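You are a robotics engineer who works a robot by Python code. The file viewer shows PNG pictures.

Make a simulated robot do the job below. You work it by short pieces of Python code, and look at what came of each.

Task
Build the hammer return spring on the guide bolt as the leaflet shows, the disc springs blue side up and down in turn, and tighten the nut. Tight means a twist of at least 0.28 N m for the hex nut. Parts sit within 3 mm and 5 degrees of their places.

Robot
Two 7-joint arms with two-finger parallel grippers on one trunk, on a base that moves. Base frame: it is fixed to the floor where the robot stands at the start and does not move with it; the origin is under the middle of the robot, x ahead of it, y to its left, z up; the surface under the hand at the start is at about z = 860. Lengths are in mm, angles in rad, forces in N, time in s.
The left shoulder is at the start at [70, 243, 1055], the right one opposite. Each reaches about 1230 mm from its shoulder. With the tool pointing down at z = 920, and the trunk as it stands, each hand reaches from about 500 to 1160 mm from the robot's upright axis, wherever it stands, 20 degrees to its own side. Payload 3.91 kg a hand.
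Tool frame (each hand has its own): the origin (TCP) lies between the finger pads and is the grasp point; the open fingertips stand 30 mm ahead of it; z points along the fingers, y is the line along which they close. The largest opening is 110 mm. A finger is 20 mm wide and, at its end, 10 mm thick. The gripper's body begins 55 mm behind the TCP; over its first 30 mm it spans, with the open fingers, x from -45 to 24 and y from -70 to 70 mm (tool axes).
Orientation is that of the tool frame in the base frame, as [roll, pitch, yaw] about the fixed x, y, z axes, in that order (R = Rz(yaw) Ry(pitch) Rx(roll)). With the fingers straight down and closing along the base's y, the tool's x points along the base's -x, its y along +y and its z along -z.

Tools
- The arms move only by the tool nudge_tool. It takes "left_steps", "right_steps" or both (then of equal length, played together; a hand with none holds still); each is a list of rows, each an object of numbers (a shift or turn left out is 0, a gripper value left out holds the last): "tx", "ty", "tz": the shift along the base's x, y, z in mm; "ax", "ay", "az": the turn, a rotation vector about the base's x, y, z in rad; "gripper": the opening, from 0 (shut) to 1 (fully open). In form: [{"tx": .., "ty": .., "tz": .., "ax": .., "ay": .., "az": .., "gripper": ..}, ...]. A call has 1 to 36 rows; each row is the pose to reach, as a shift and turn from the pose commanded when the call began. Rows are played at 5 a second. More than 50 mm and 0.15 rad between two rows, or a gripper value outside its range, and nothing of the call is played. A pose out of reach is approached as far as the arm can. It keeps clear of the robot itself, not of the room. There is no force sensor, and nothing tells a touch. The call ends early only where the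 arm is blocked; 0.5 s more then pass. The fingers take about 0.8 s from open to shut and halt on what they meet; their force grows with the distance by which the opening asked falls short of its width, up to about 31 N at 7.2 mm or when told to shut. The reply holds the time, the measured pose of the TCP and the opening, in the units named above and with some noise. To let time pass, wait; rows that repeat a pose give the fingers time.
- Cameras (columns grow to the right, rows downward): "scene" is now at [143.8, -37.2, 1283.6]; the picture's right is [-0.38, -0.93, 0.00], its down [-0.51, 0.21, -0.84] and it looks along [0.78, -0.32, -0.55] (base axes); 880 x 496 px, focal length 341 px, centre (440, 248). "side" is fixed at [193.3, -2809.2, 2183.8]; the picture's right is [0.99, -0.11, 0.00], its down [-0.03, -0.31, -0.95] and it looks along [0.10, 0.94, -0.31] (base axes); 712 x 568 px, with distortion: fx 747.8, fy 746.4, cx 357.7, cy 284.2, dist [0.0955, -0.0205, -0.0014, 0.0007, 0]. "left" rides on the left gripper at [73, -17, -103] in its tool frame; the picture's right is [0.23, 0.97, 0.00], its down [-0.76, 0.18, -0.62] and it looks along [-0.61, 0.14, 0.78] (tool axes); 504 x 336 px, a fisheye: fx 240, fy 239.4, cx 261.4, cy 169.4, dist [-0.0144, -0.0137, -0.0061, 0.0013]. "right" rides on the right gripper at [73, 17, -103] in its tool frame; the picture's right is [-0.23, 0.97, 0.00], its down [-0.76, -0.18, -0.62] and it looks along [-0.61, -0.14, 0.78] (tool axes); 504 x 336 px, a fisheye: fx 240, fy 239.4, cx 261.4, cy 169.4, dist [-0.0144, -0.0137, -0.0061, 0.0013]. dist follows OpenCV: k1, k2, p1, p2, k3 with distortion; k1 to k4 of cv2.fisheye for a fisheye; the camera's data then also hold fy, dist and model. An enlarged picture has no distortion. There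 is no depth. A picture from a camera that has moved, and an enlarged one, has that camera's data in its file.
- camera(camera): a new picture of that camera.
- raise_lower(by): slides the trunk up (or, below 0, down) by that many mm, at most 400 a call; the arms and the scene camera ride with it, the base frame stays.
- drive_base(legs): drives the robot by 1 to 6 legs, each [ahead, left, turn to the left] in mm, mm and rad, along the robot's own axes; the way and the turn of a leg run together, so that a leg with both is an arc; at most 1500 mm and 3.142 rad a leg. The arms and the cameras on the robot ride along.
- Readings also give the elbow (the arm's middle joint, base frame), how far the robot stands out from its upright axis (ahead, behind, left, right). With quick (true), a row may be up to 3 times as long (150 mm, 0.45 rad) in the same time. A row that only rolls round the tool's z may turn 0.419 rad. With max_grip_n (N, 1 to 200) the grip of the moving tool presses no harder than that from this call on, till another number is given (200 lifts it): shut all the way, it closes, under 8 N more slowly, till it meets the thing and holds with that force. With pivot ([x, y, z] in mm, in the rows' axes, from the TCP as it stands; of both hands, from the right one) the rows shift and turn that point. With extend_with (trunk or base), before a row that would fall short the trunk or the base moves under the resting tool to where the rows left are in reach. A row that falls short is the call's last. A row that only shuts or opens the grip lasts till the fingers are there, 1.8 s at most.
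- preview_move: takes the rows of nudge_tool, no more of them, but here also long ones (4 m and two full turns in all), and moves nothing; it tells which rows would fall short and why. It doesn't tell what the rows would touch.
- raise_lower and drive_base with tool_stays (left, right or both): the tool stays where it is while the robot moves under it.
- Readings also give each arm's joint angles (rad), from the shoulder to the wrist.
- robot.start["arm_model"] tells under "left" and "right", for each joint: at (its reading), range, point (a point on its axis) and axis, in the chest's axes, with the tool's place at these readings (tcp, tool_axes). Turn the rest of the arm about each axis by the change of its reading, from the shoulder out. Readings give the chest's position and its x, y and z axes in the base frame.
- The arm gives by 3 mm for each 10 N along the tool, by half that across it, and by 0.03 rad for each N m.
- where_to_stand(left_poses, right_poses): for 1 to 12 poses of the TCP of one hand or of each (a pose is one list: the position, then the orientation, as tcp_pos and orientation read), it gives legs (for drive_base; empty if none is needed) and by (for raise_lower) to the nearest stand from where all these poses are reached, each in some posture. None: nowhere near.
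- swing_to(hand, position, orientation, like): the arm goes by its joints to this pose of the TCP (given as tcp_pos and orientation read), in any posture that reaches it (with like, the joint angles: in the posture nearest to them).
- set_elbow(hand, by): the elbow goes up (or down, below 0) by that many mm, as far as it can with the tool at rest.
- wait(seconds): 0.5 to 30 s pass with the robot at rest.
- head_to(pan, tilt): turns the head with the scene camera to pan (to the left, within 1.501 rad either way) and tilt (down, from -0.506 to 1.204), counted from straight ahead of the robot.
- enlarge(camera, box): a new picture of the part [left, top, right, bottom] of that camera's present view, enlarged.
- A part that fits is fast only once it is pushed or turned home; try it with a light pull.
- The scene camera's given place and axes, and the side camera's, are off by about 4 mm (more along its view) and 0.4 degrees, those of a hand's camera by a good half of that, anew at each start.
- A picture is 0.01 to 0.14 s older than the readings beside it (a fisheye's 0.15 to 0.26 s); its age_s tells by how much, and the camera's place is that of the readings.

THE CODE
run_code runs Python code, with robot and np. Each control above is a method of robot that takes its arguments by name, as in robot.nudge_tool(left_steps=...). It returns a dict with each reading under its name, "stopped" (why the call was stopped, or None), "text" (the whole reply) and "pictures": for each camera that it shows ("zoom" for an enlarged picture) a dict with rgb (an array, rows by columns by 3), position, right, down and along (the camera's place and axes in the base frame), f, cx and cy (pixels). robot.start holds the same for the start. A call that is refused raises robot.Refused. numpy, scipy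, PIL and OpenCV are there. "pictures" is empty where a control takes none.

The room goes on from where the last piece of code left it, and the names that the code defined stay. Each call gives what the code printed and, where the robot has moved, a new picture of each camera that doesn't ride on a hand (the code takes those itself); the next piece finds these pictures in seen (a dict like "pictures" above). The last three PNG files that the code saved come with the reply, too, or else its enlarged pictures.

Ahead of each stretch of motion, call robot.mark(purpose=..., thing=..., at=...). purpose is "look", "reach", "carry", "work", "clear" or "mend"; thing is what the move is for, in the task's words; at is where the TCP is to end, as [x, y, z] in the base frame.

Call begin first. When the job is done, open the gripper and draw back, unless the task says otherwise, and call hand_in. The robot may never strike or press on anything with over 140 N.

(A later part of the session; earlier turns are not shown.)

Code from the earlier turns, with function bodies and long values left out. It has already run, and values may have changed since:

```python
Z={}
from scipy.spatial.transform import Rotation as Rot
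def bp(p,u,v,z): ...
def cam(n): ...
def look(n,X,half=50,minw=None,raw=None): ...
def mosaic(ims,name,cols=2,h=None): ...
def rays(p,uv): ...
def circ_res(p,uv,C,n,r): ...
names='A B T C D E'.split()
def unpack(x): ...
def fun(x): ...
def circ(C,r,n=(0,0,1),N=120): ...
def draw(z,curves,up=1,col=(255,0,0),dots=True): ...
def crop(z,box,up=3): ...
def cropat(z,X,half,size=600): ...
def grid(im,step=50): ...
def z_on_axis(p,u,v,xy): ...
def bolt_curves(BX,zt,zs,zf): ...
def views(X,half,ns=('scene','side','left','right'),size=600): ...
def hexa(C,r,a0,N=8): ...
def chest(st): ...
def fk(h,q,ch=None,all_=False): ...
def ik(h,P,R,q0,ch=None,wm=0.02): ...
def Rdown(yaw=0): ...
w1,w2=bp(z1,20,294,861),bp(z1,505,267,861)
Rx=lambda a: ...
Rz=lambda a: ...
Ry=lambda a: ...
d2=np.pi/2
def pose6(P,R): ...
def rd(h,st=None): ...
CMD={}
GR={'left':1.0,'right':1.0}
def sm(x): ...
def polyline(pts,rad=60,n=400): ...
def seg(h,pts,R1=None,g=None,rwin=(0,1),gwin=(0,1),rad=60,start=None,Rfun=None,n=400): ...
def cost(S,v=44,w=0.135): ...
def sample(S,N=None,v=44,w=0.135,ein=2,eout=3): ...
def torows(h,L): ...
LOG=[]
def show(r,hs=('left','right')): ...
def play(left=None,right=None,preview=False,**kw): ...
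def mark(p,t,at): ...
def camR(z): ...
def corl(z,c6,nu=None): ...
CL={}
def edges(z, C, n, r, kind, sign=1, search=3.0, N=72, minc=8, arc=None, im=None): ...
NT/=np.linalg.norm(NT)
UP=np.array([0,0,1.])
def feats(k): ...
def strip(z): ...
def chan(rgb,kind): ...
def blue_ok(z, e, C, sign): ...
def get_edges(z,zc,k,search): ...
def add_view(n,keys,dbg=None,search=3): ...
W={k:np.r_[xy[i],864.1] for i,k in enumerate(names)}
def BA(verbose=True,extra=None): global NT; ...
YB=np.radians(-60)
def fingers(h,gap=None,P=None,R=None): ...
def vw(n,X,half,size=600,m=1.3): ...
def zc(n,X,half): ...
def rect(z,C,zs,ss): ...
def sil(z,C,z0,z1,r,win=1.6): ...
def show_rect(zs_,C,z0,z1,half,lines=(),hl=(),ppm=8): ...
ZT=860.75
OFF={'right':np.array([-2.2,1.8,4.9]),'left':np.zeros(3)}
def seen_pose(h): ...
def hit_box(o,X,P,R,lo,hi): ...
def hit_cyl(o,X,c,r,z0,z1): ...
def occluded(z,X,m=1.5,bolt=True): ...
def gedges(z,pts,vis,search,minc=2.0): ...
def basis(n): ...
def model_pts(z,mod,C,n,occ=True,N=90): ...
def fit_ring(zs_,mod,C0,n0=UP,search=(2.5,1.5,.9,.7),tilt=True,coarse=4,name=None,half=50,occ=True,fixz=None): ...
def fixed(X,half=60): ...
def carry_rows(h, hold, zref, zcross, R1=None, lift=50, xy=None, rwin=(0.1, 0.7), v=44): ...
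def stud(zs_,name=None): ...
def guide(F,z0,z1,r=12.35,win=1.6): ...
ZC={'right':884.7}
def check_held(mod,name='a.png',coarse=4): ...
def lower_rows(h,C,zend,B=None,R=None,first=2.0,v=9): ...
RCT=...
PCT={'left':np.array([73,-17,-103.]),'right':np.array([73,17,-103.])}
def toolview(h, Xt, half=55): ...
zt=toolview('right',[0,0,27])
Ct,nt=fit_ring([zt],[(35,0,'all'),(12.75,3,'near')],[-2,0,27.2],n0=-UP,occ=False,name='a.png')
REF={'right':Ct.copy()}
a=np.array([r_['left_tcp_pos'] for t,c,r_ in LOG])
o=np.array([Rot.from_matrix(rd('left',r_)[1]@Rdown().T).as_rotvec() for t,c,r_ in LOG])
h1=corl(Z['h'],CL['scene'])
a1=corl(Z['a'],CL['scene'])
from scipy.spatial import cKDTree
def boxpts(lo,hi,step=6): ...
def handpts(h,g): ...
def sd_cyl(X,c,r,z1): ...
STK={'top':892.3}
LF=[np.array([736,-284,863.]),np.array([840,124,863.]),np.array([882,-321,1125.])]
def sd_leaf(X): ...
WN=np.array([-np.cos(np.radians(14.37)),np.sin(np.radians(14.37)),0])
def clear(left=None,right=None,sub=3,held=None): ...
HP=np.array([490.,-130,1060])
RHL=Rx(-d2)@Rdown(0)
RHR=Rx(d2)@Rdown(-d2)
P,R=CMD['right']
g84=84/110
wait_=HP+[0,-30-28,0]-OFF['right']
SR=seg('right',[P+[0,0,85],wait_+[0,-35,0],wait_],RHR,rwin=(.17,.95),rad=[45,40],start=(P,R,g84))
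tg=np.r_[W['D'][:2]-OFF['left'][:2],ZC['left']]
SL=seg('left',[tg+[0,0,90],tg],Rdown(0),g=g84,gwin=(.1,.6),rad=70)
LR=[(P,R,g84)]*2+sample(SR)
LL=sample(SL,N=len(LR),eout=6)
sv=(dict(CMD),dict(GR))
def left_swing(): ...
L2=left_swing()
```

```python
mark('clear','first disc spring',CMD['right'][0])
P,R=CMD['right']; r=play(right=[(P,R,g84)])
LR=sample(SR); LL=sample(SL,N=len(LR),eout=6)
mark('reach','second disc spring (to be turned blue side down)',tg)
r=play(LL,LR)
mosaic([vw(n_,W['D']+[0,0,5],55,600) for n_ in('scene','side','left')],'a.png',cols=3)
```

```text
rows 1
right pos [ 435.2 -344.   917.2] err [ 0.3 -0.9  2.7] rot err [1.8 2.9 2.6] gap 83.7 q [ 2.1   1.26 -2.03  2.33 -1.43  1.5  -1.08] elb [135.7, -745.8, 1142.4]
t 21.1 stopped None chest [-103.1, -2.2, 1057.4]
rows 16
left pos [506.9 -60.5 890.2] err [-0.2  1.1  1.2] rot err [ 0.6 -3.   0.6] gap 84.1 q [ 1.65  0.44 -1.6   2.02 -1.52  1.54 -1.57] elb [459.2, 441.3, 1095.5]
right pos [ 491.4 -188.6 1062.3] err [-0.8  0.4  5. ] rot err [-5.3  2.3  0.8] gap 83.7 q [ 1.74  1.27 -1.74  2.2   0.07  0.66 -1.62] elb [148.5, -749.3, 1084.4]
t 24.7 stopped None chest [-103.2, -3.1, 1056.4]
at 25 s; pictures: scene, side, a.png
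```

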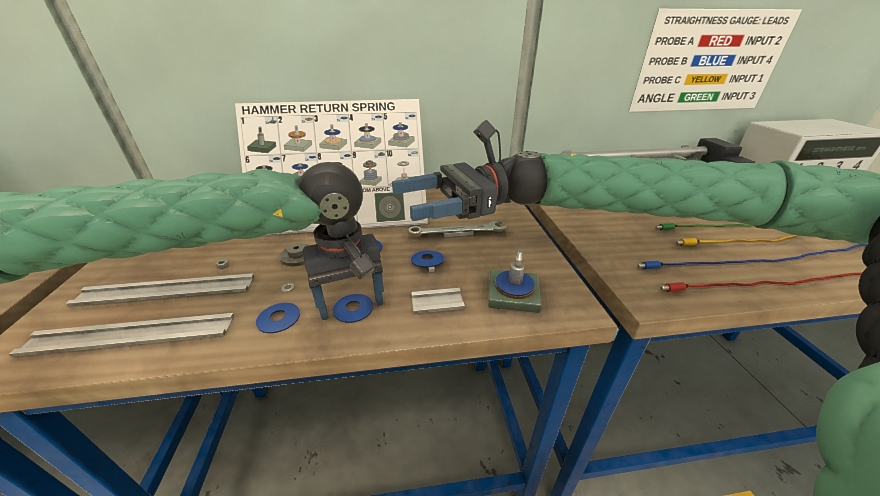

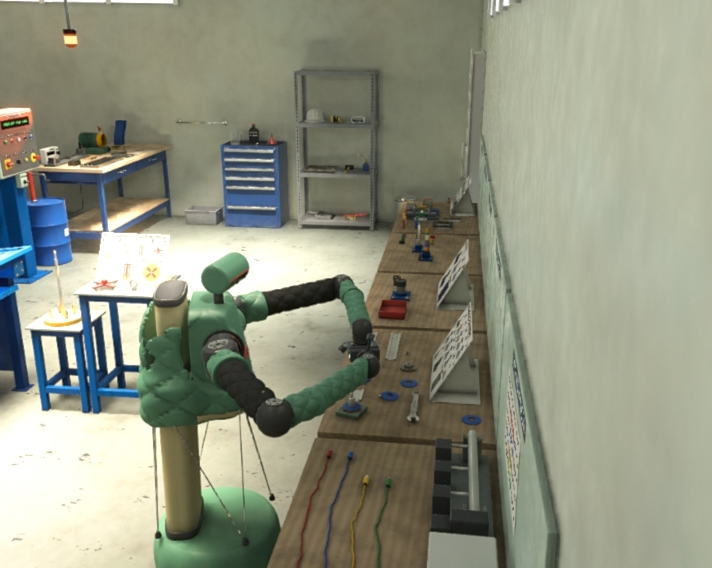

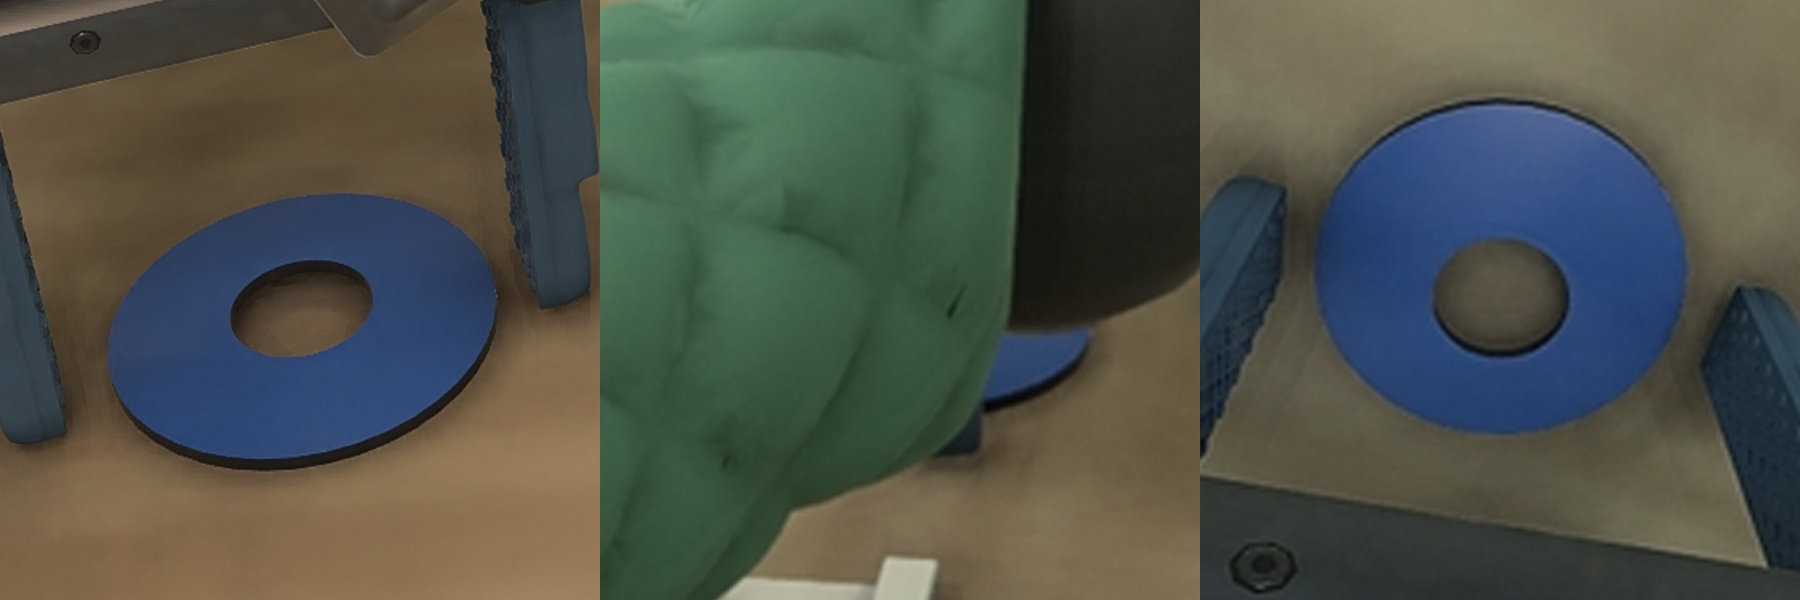

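```python
P,R=CMD['left']; r=play(left=[(P,R,61/110)])
Ct,nt=fit_ring([toolview('left',[0,0,27])],[(35,0,'all'),(12.75,3,'all')],[0,0,27.2],n0=-UP,occ=False); REF['left']=Ct.copy()
assert 66<r['left_finger_gap']<71
L2=left_swing(); mark('carry','second disc spring, to the right hand to turn it over',L2[-1][0])
r=play(left=L2)
Cl,nl=fit_ring([toolview('left',[0,0,27])],[(35,0,'all'),(12.75,3,'all')],REF['left'],n0=-UP,occ=False,name='a.png')
X=HP+[0,1.4,0]
mosaic([vw(n_,X,70,600) for n_ in('scene','right','left')],'b.png',cols=3)
```

```text
rows 1
left pos [508.4 -60.1 891. ] err [1.3 1.5 2. ] rot err [ 2.6 -5.   1.6] gap 68.7 q [ 1.65  0.44 -1.6   2.02 -1.52  1.55 -1.57] elb [462.0, 439.5, 1094.4]
t 25.5 stopped None chest [-103.4, -2.9, 1056.3]
fit [-0.52  1.33 27.54] axis [-0.002  0.002 -1.   ] pts 183 med 0.45
rows 15
left pos [ 491.2 -100.3 1061.8] err [-1.1  0.4  2.4] rot err [-2.8  2.   3.6] gap 68.7 q [ 1.12  0.65 -1.04  2.19 -1.35  0.42 -1.94] elb [371.8, 546.3, 875.5]
t 29.7 stopped None chest [-103.0, -1.9, 1055.8]
fit [-0.44  1.35 27.64] axis [-0.001  0.001 -1.   ] pts 175 med 0.65
at 30 s; pictures: scene, side, a.png, b.png
```

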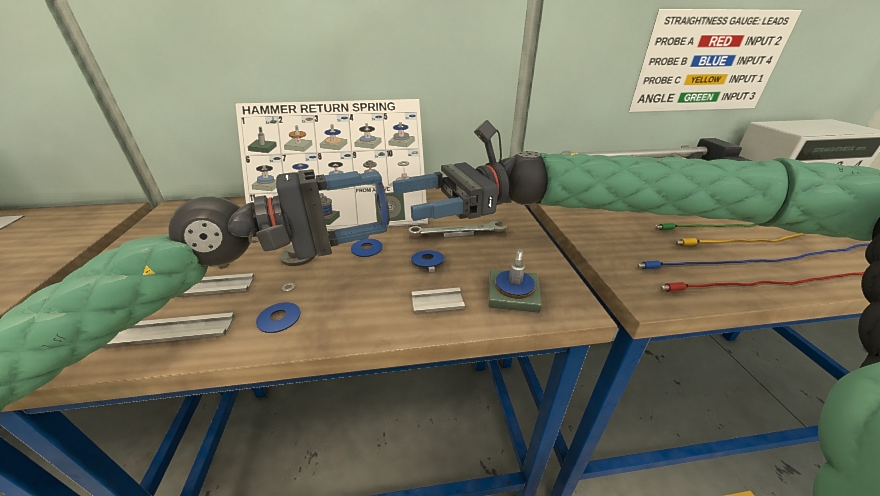

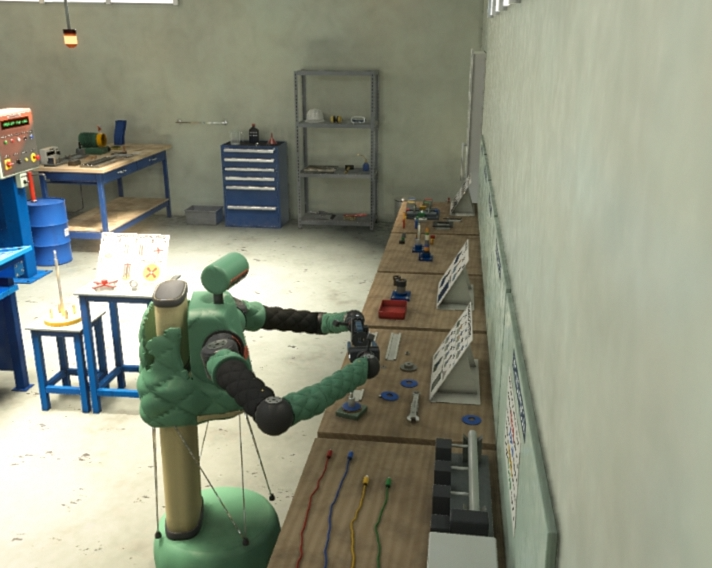

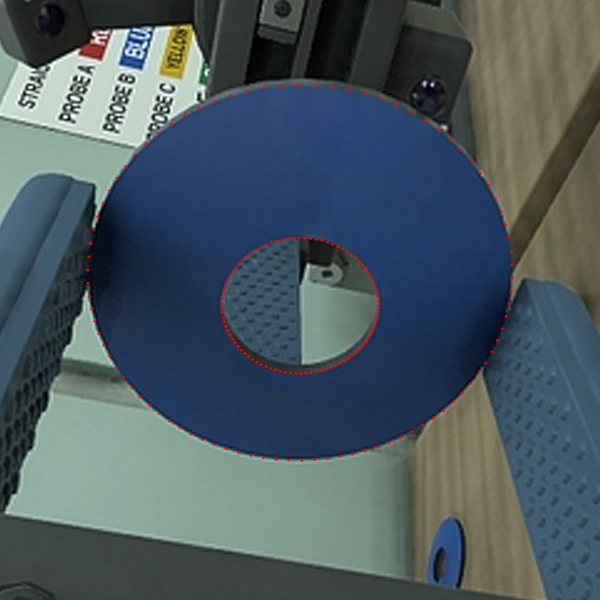

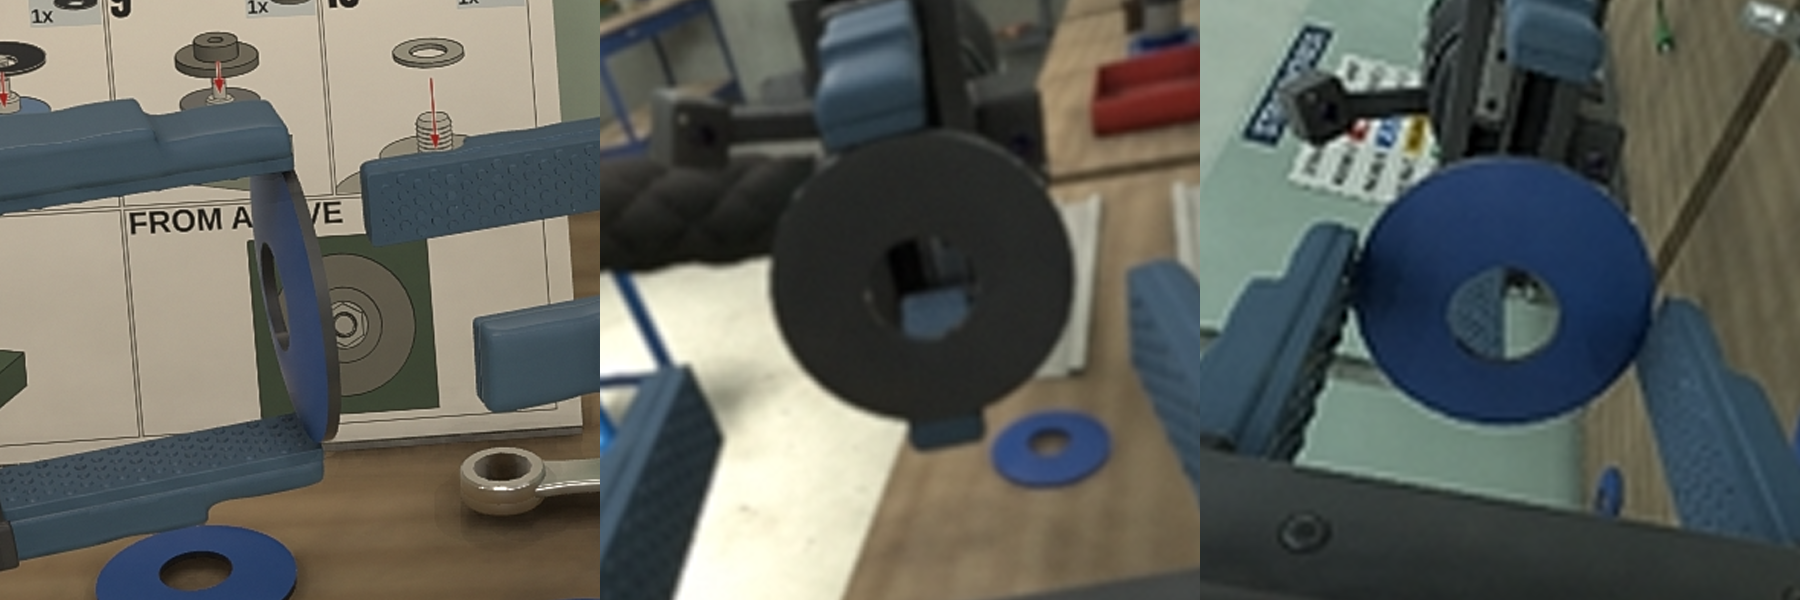

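```python
zt=toolview('right',[0,2,55])
Cd,nd=fit_ring([zt],[(35,0,'all'),(12.75,-3,'all')],[1.5,1.8,54.5],n0=-UP,occ=False,name='a.png',tilt=False)
Cd,nd=fit_ring([zt],[(35,0,'all'),(12.75,-3,'all')],Cd,n0=-UP,occ=False,name='a.png',coarse=0)
Pl,Rl=rd('left');Pr,Rr=rd('right'); print('by readings',Rr.T@(Pl+Rl@[0,0,30]-Pr))
# scene camera: disc edge and right fingertips
Cs,ns=fit_ring([zc('scene',HP,60)],[(35,0,'near'),(35,-2.8,'near'),(12.75,3,'all')],HP+[-1,2.8,2],n0=np.array([0,1.,0]),tilt=False,name='b.png',coarse=3)
```

```text
fit [ 0.95  4.77 54.99] axis [ 0. -0. -1.] pts 175 med 0.83
fit [ 1.04  4.69 54.8 ] axis [ 0.001 -0.013 -1.   ] pts 174 med 0.77
by readings [ 2.4911 -0.7206 58.1883]
fit [ 489.03 -125.66 1062.12] axis [-0.  1. -0.] pts 159 med 0.5
at 30 s; pictures: a.png, b.png
```

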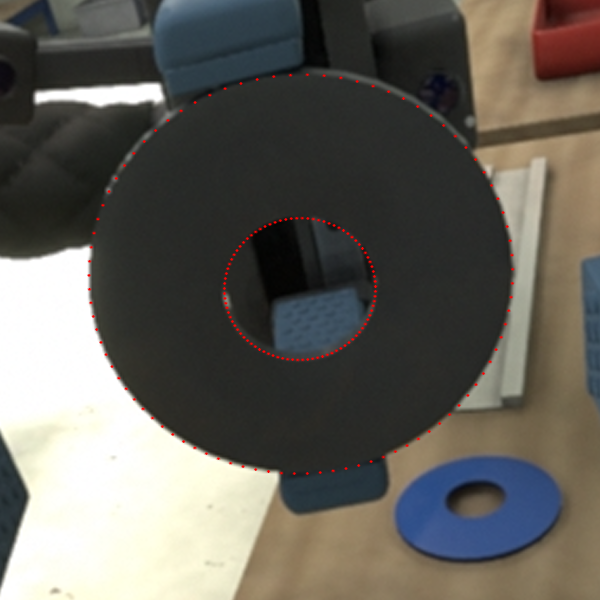

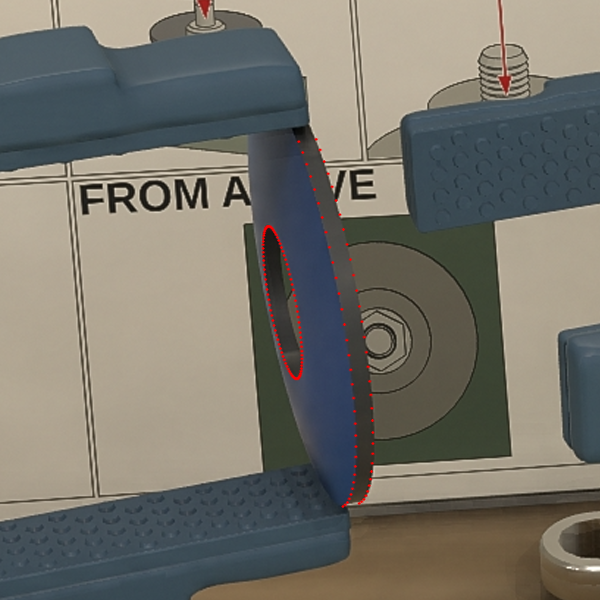

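```python
GOAL=np.array([1.0,1.76,20.3])
P,R=CMD['right']; d=R@(Cd-GOAL); print(d)
tg=P+d
mark('reach','second disc spring in the left hand',tg)
L=sample(seg('right',[P+d*[1,.4,1],tg],rad=10),v=16,ein=1,eout=2)
r=play(right=L)
def meas_hand(name='a.png',X=None):
    X=GOAL if X is None else X
    zt=toolview('right',X)
    C,n=fit_ring([zt],[(35,0,'all'),(12.75,-3,'all')],X,n0=-UP,occ=False,tilt=False)
    return fit_ring([zt],[(35,0,'all'),(12.75,-3,'all')],C,n0=-UP,occ=False,name=name,coarse=0)
Cd,nd=meas_hand(); print(Cd-GOAL)
mosaic([vw(n_,HP,60,600) for n_ in('scene','left')],'b.png',cols=2)
```

```text
[ 2.9342 34.5034  0.0363]
rows 4
right pos [ 494.5 -154.  1059.9] err [-0.6  0.5  2.6] rot err [-4.1  2.5  4.8] gap 83.7 q [ 1.75  1.22 -1.75  2.2   0.1   0.59 -1.65] elb [176.4, -733.1, 1088.1]
t 30.8 stopped None chest [-102.7, -1.7, 1055.8]
fit [ 2.46  0.36 23.01] axis [ 0. -0. -1.] pts 172 med 0.61
fit [ 2.45  0.3  23.06] axis [ 0.004 -0.005 -1.   ] pts 170 med 0.61
[ 1.4543 -1.4618  2.7578]
at 31 s; pictures: scene, side, a.png, b.png
```

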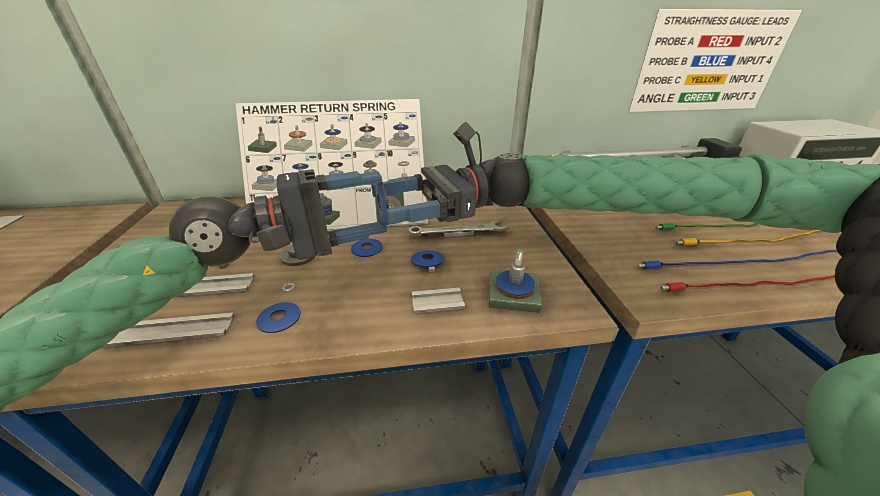

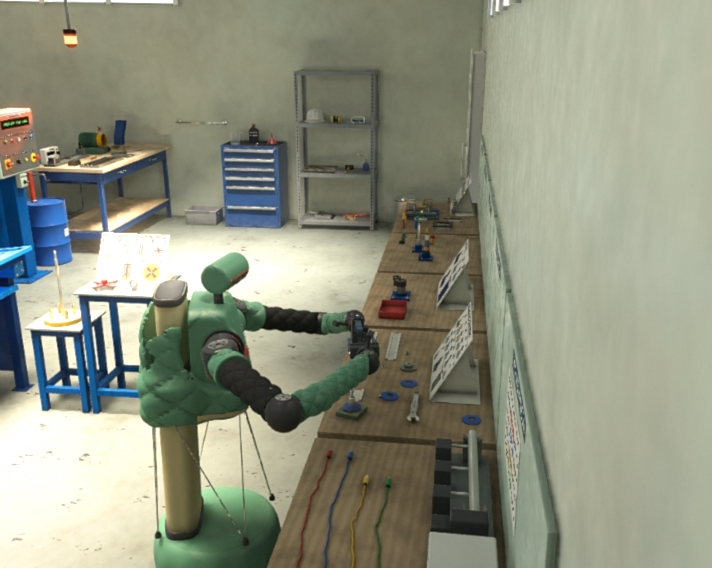

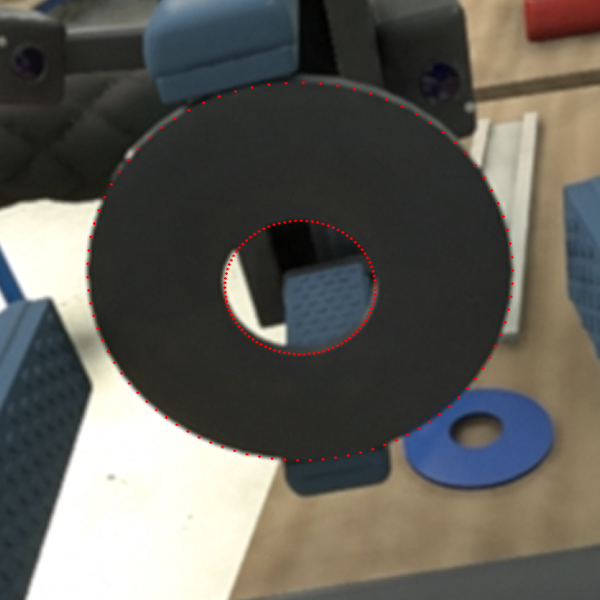

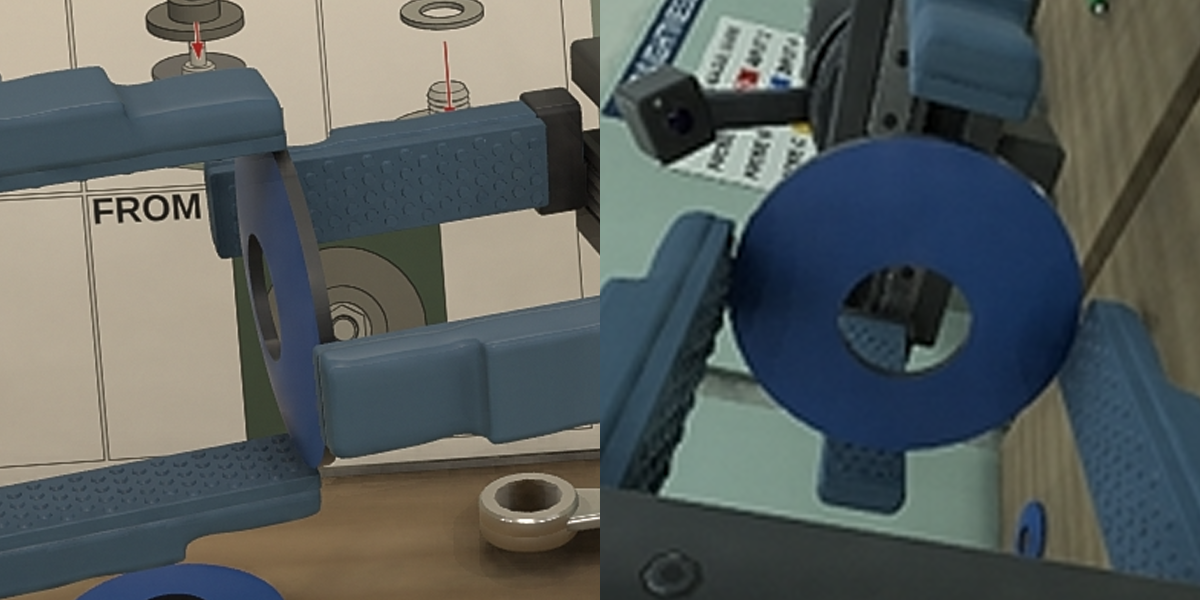

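```python
P,R=CMD['right']; P=P+[-1.3,0,0]
r=play(right=[(P,R,GR['right']),(P,R,61/110)])
print('left gap',r['left_finger_gap'],r['left_tcp_pos'])
Cd,nd=meas_hand(); print(Cd-GOAL)
mosaic([vw(n_,HP,60,600) for n_ in('scene','left')],'b.png',cols=2)
```

```text
rows 2
right pos [ 493.1 -154.7 1059.3] err [-0.7 -0.2  2. ] rot err [-3.8  2.9  3.8] gap 69.2 q [ 1.75  1.22 -1.75  2.2   0.1   0.59 -1.65] elb [177.0, -735.6, 1090.0]
t 31.6 stopped None chest [-102.8, -1.7, 1055.8]
left gap 68.7 [491.6, -99.9, 1061.8]
fit [ 3.95  1.98 19.92] axis [ 0. -0. -1.] pts 175 med 1.77
fit [ 3.35  1.59 21.3 ] axis [ 0.031 -0.014 -0.999] pts 174 med 1.6
[ 2.3549 -0.1682  1.0033]
at 32 s; pictures: scene, side, a.png, b.png
```

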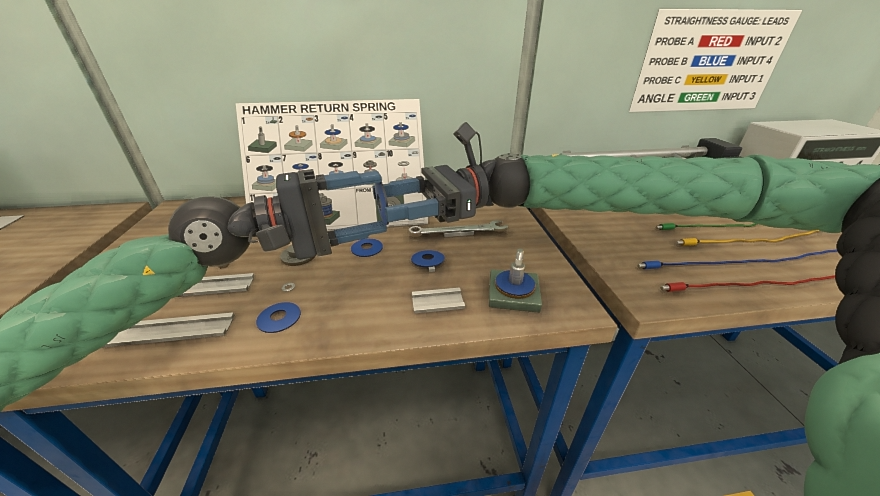

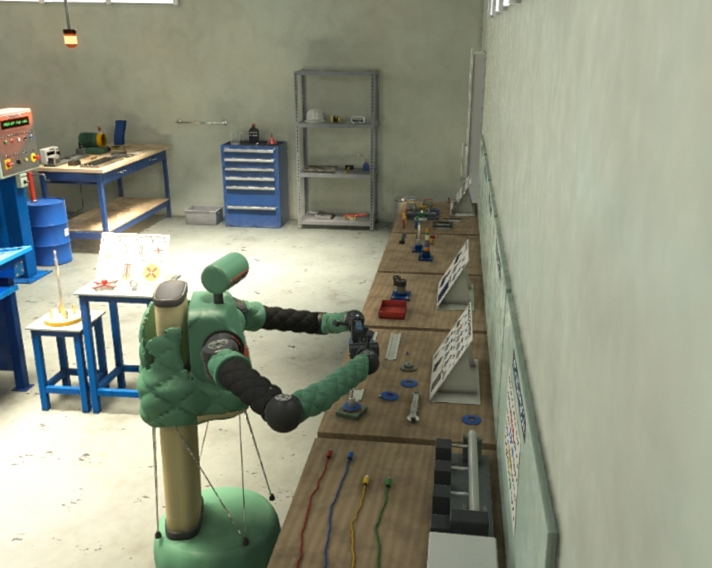

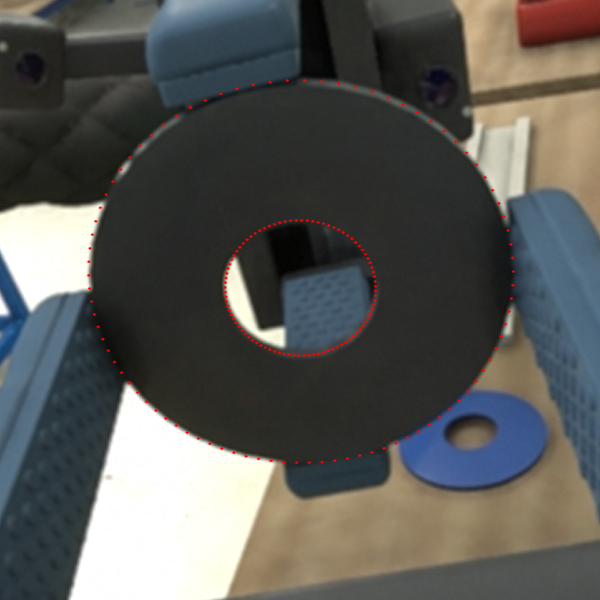

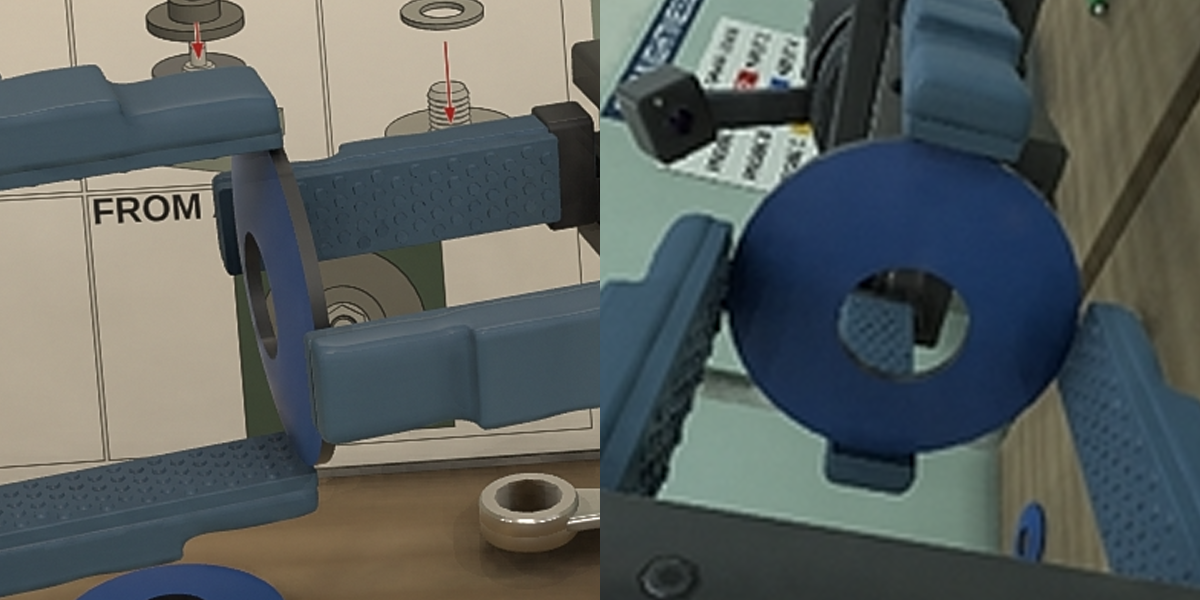

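```python
def after_handover(nextk,hold,zstop=938,yawL=0):
    P,R=CMD['right']; B=W['bolt'][:2]; end=np.r_[B,zstop]-hold; over=np.r_[B,1025]-hold
    SR=seg('right',[P+[0,-45,0],over+[8,25,15],over-[0,0,15],end],Rdown(YB),rwin=(.04,.72),rad=[40,40,20])
    LR=sample(SR,ein=1,eout=5)
    Pl,Rl=CMD['left']
    tg=np.r_[W[nextk][:2]-OFF['left'][:2],ZC['left']+(12 if nextk in names else 25)]
    SL=seg('left',[Pl+[0,45,0],tg+[0,0,80],tg],Rdown(yawL),rwin=(.08,.85),rad=[40,50])
    LL=sample(SL,N=max(len(LR),len(sample(SL))))
    return LL,LR
P,R=CMD['left']; mark('clear','second disc spring (now in the right hand)',P)
r=play(left=[(P,R,g84)]); print(r['right_finger_gap'])
HOLD=np.array([-4.3,3.45,-22.3])
LL,LR=after_handover('E',HOLD); print(len(LL),len(LR))
print(np.array([l[0]+l[1]@[0,0,25] for l in LR]).round())
clear(LL,LR,held=['right'])
Cd,nd=meas_hand(); 
```

```text
rows 1
left pos [ 491.6  -99.1 1061. ] err [-0.7  1.6  1.6] rot err [ 2.2 -2.   4.6] gap 83.7 q [ 1.13  0.65 -1.04  2.19 -1.35  0.42 -1.93] elb [372.7, 544.4, 881.6]
t 32.2 stopped None chest [-102.8, -1.7, 1055.8]
69.2
18 18
[[ 493. -147. 1057.]
 [ 490. -168. 1054.]
 [ 487. -184. 1051.]
 [ 482. -198. 1049.]
 [ 478. -212. 1046.]
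 [ 473. -225. 1044.]
 [ 469. -238. 1042.]
 [ 464. -252. 1041.]
 [ 460. -265. 1039.]
 [ 456. -280. 1038.]
 [ 451. -295. 1037.]
 [ 446. -312. 1033.]
 [ 442. -330. 1025.]
 [ 438. -344. 1004.]
 [ 437. -347.  977.]
 [ 437. -347.  956.]
 [ 437. -347.  942.]
 [ 437. -347.  935.]]
ltable [127 127 128 128 120 113 107 101  97  93  89  85  79  71  58  39  20  11]
rbolt [58 67 78 85 87 90 96 89 79 72 68 67 64 49 29 24 21 18]
rstack [124 130 137 140 145 144 137 132 130 130 131 132 129 110  82  62  48  41]
hands [  8  35  66  88 106 122 140 158 178 200 224 243 247 250 247 243 243 243]
fit [ 3.93  2.07 19.92] axis [ 0. -0. -1.] pts 178 med 1.71
fit [ 3.54  1.8  21.19] axis [ 0.028 -0.002 -1.   ] pts 176 med 1.51
at 32 s; pictures: scene, side, a.png
```

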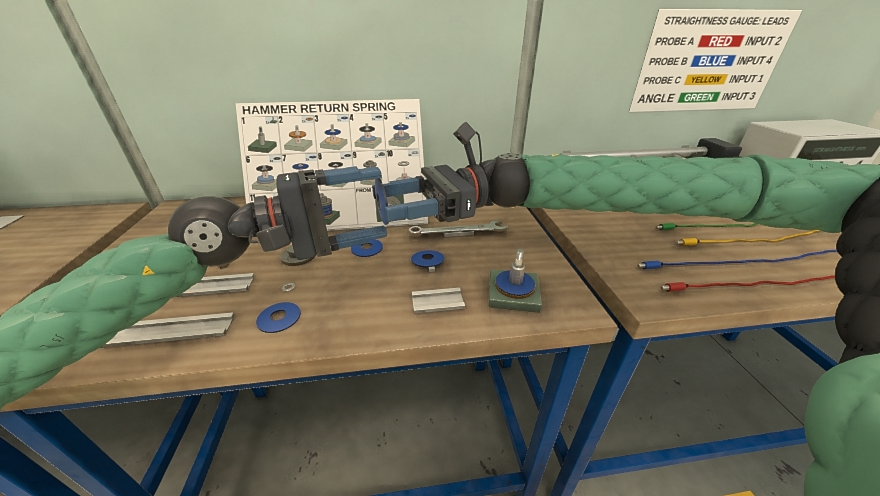

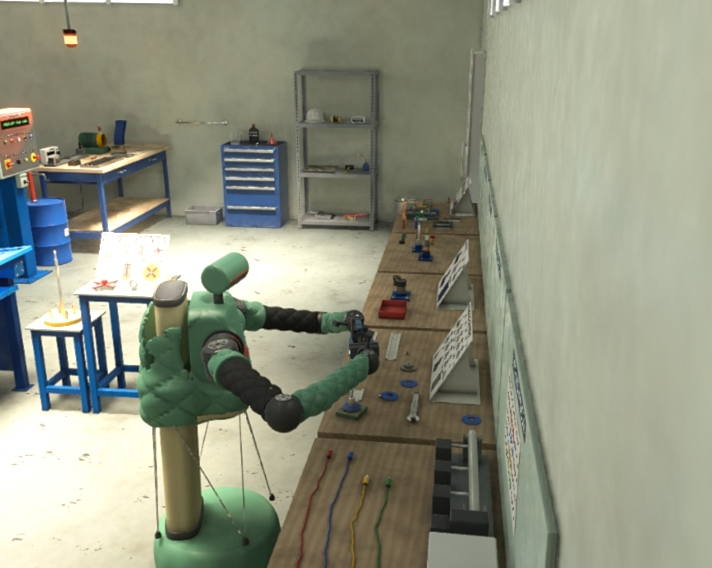

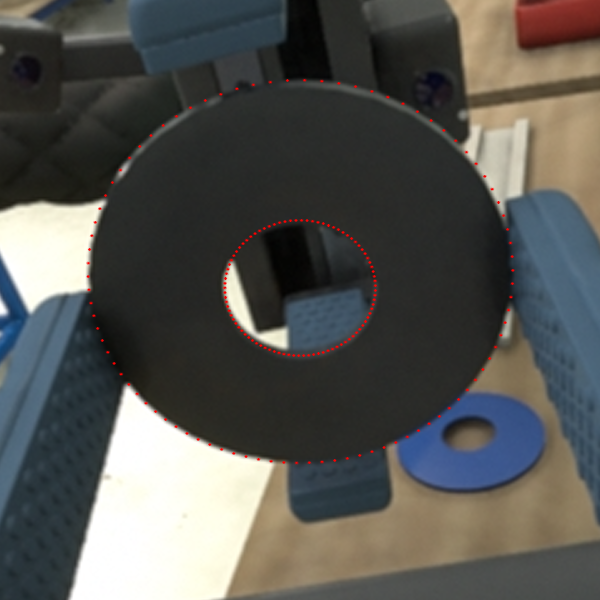

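```python
mark('carry','second disc spring (blue side down)',np.r_[W['bolt'][:2],898.1]-HOLD)
r=play(LL,LR)
C,n,b=check_held('down')
```

```text
rows 18
left pos [527.1  62.2 901.9] err [-3.7  1.2  0.9] rot err [-2.6 -1.   2.6] gap 83.7 q [ 1.6   0.67 -1.52  2.08 -1.52  1.61 -1.73] elb [404.4, 549.5, 1071.9]
right pos [ 438.4 -345.6  963.3] err [1.1 1.2 3. ] rot err [ 0.9  2.4 -3.4] gap 69.2 q [ 2.27  1.24 -2.11  2.3  -1.33  1.52 -1.09] elb [128.2, -742.3, 1174.3]
t 36.4 stopped None chest [-103.6, -2.4, 1054.2]
fit [ 434.31 -343.68  939.33] axis [ 0.    -0.001  1.   ] pts 303 med 0.38
fit [ 433.01 -343.39  958.51] axis [ 0. -0.  1.] pts 183 med 0.35
off axis [ 1.31 -0.28] stud [ 0.01  0.01 -0.09] held-cmd [ -2.99   3.17 -20.97]
at 36 s; pictures: scene, side, a.png
```

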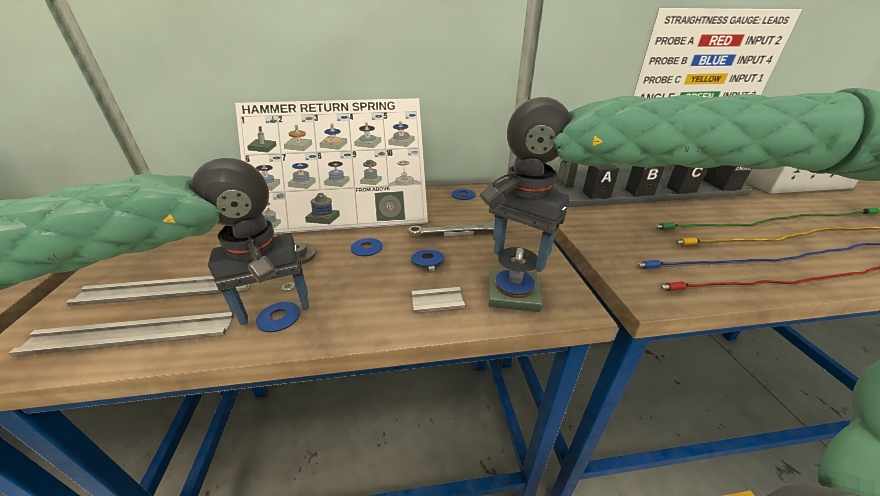

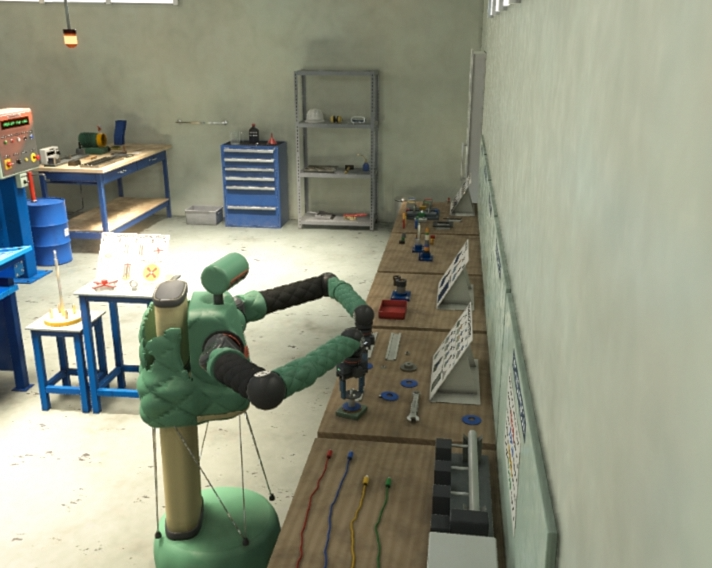

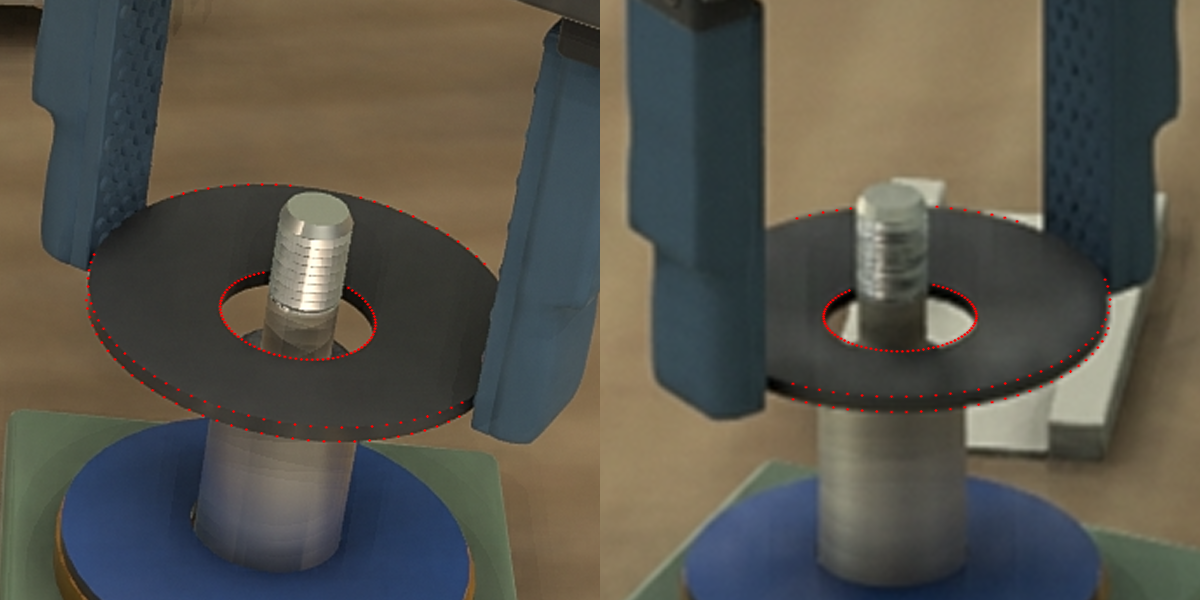

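```python
def place(mod,C,zend):
    global HOLD
    HOLD=C-CMD['right'][0]
    r=play(right=lower_rows('right',C,zend))
    X=CMD['right'][0]+HOLD; F=fixed(X+[0,0,12],70); C,n=fit_ring(F,mod,X,name='a.png',coarse=2); print('off',(C-W['bolt'])[:2].round(2),'held-cmd',(C-CMD['right'][0]).round(2)); stud(F); return C,n
C,n=place('down',C,898.2)
```

```text
rows 7
right pos [ 436.6 -346.3  922.5] err [0.7 0.2 3.3] rot err [-0.1  4.1 -3.4] gap 69.2 q [ 2.22  1.24 -2.15  2.32 -1.4   1.47 -1.08] elb [131.6, -744.2, 1160.4]
t 38.0 stopped None chest [-103.9, -1.5, 1055.0]
fit [ 432.6  -342.93  898.54] axis [-0. -0.  1.] pts 241 med 0.56
off [-0.4   0.47] held-cmd [ -3.26   3.55 -20.64]
fit [ 433.08 -343.55  958.4 ] axis [ 0. -0.  1.] pts 174 med 0.52
at 38 s; pictures: scene, side, a.png
```

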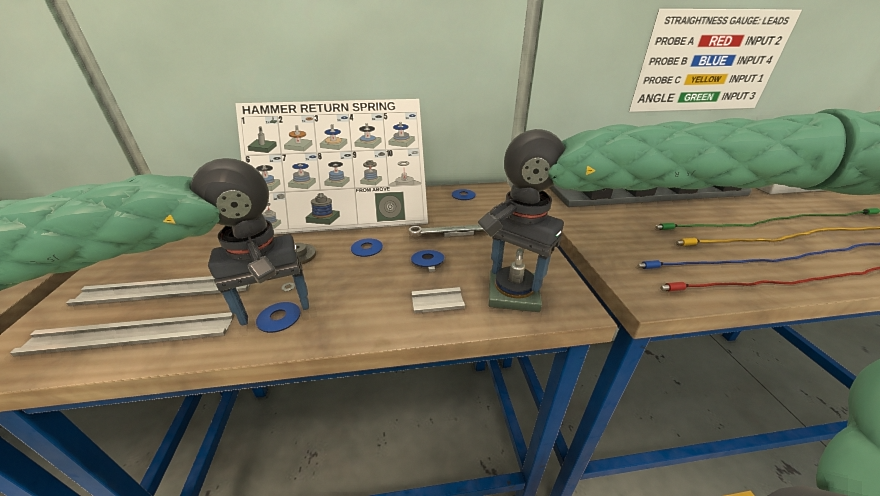

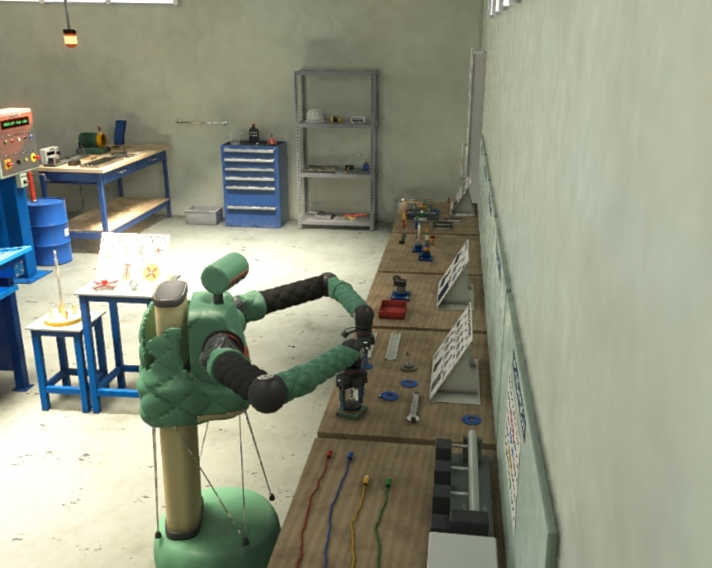

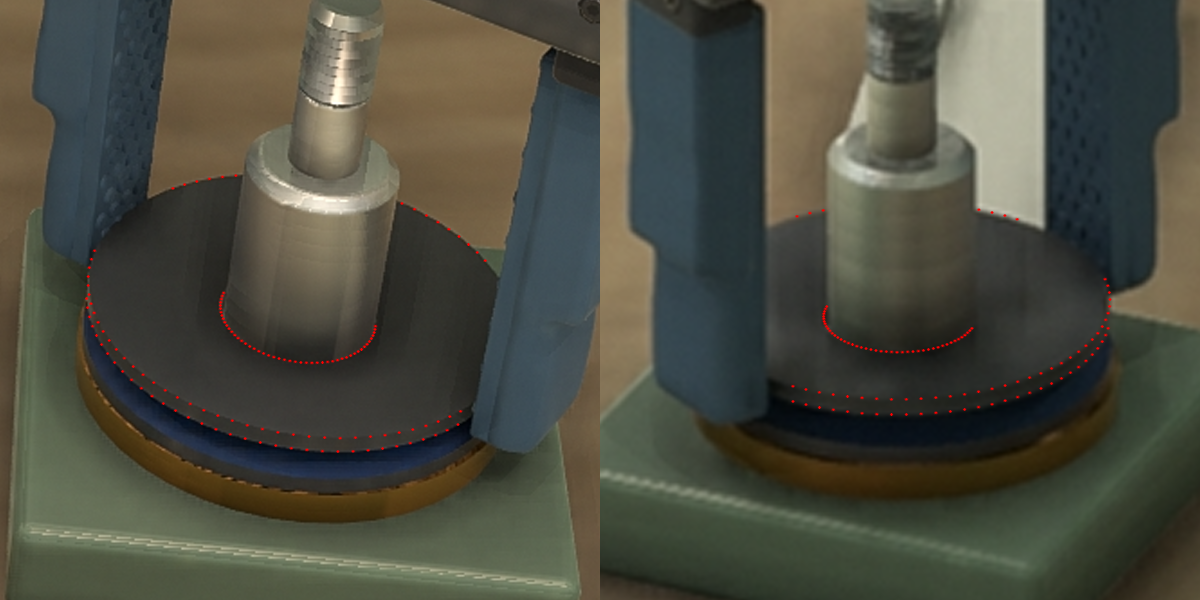

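```python
DRIFT=np.array([0.002,-0.003,0]); STK['top']=898.1
OFF['right']=np.array([-2.8,2.0,3.0])
ax=np.cross(UP,NT); RT=Rot.from_rotvec(ax/np.linalg.norm(ax)*np.arccos(NT[2])).as_matrix()@Rdown(np.arctan2(NT[1],NT[0]))
tg=W['T']+NT*(30-2.8-1.3)-OFF['right']
P,R=CMD['right']; mark('clear','second disc spring',P)
r=play(right=[(P,R,g84)])
L=sample(seg('right',[P+[0,0,75],tg+NT*85,tg],RT,rwin=(.15,.8),rad=[45,55]),ein=1,eout=5)
clear(None,L)
mark('reach','third disc spring (blue side up)',tg)
r=play(right=L)
Ct,nt=fit_ring([toolview('right',[0,0,23])],[(35,0,'all'),(12.75,3,'all')],[1,1.8,22],n0=-UP,occ=False)
mosaic([vw(n_,W['T']+[0,0,5],55,600) for n_ in('scene','side','right')],'a.png',cols=3)
F=fixed([433,-343,910],70); C,n=fit_ring(F,'down',[433,-343.4,898.1],name='b.png',coarse=1.4); b=stud(F)
```

```text
rows 1
right pos [ 436.5 -346.9  922. ] err [ 0.6 -0.4  2.8] rot err [ 1.7  5.1 -3.4] gap 84.0 q [ 2.22  1.25 -2.15  2.32 -1.4   1.47 -1.08] elb [131.3, -745.9, 1161.4]
t 38.5 stopped None chest [-103.7, -1.4, 1054.9]
rbolt [ 25  27   5   4  15  40  67  93 120 136 131 126 124]
rstack [  7  28  57  63  62  62  70  87 107 119 117 115 113]
rtable [38 64 94 99 97 94 92 87 67 42 22  8  2]
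rows 13
right pos [ 597.6 -235.1  893.2] err [ 0.5 -0.5  2.7] rot err [ 0.5 -0.3 -1.3] gap 84.0 q [ 1.99  0.85 -2.05  1.93 -1.25  1.38 -1.98] elb [311.6, -628.0, 1198.5]
t 41.5 stopped None chest [-101.7, -0.1, 1056.8]
fit [ 1.27  1.6  23.93] axis [-0. -0. -1.] pts 184 med 0.23
fit [ 432.66 -342.93  898.49] axis [0.001 0.001 1.   ] pts 330 med 0.43
fit [ 432.98 -343.39  958.51] axis [ 0. -0.  1.] pts 180 med 0.45
at 42 s; pictures: scene, side, a.png, b.png
```

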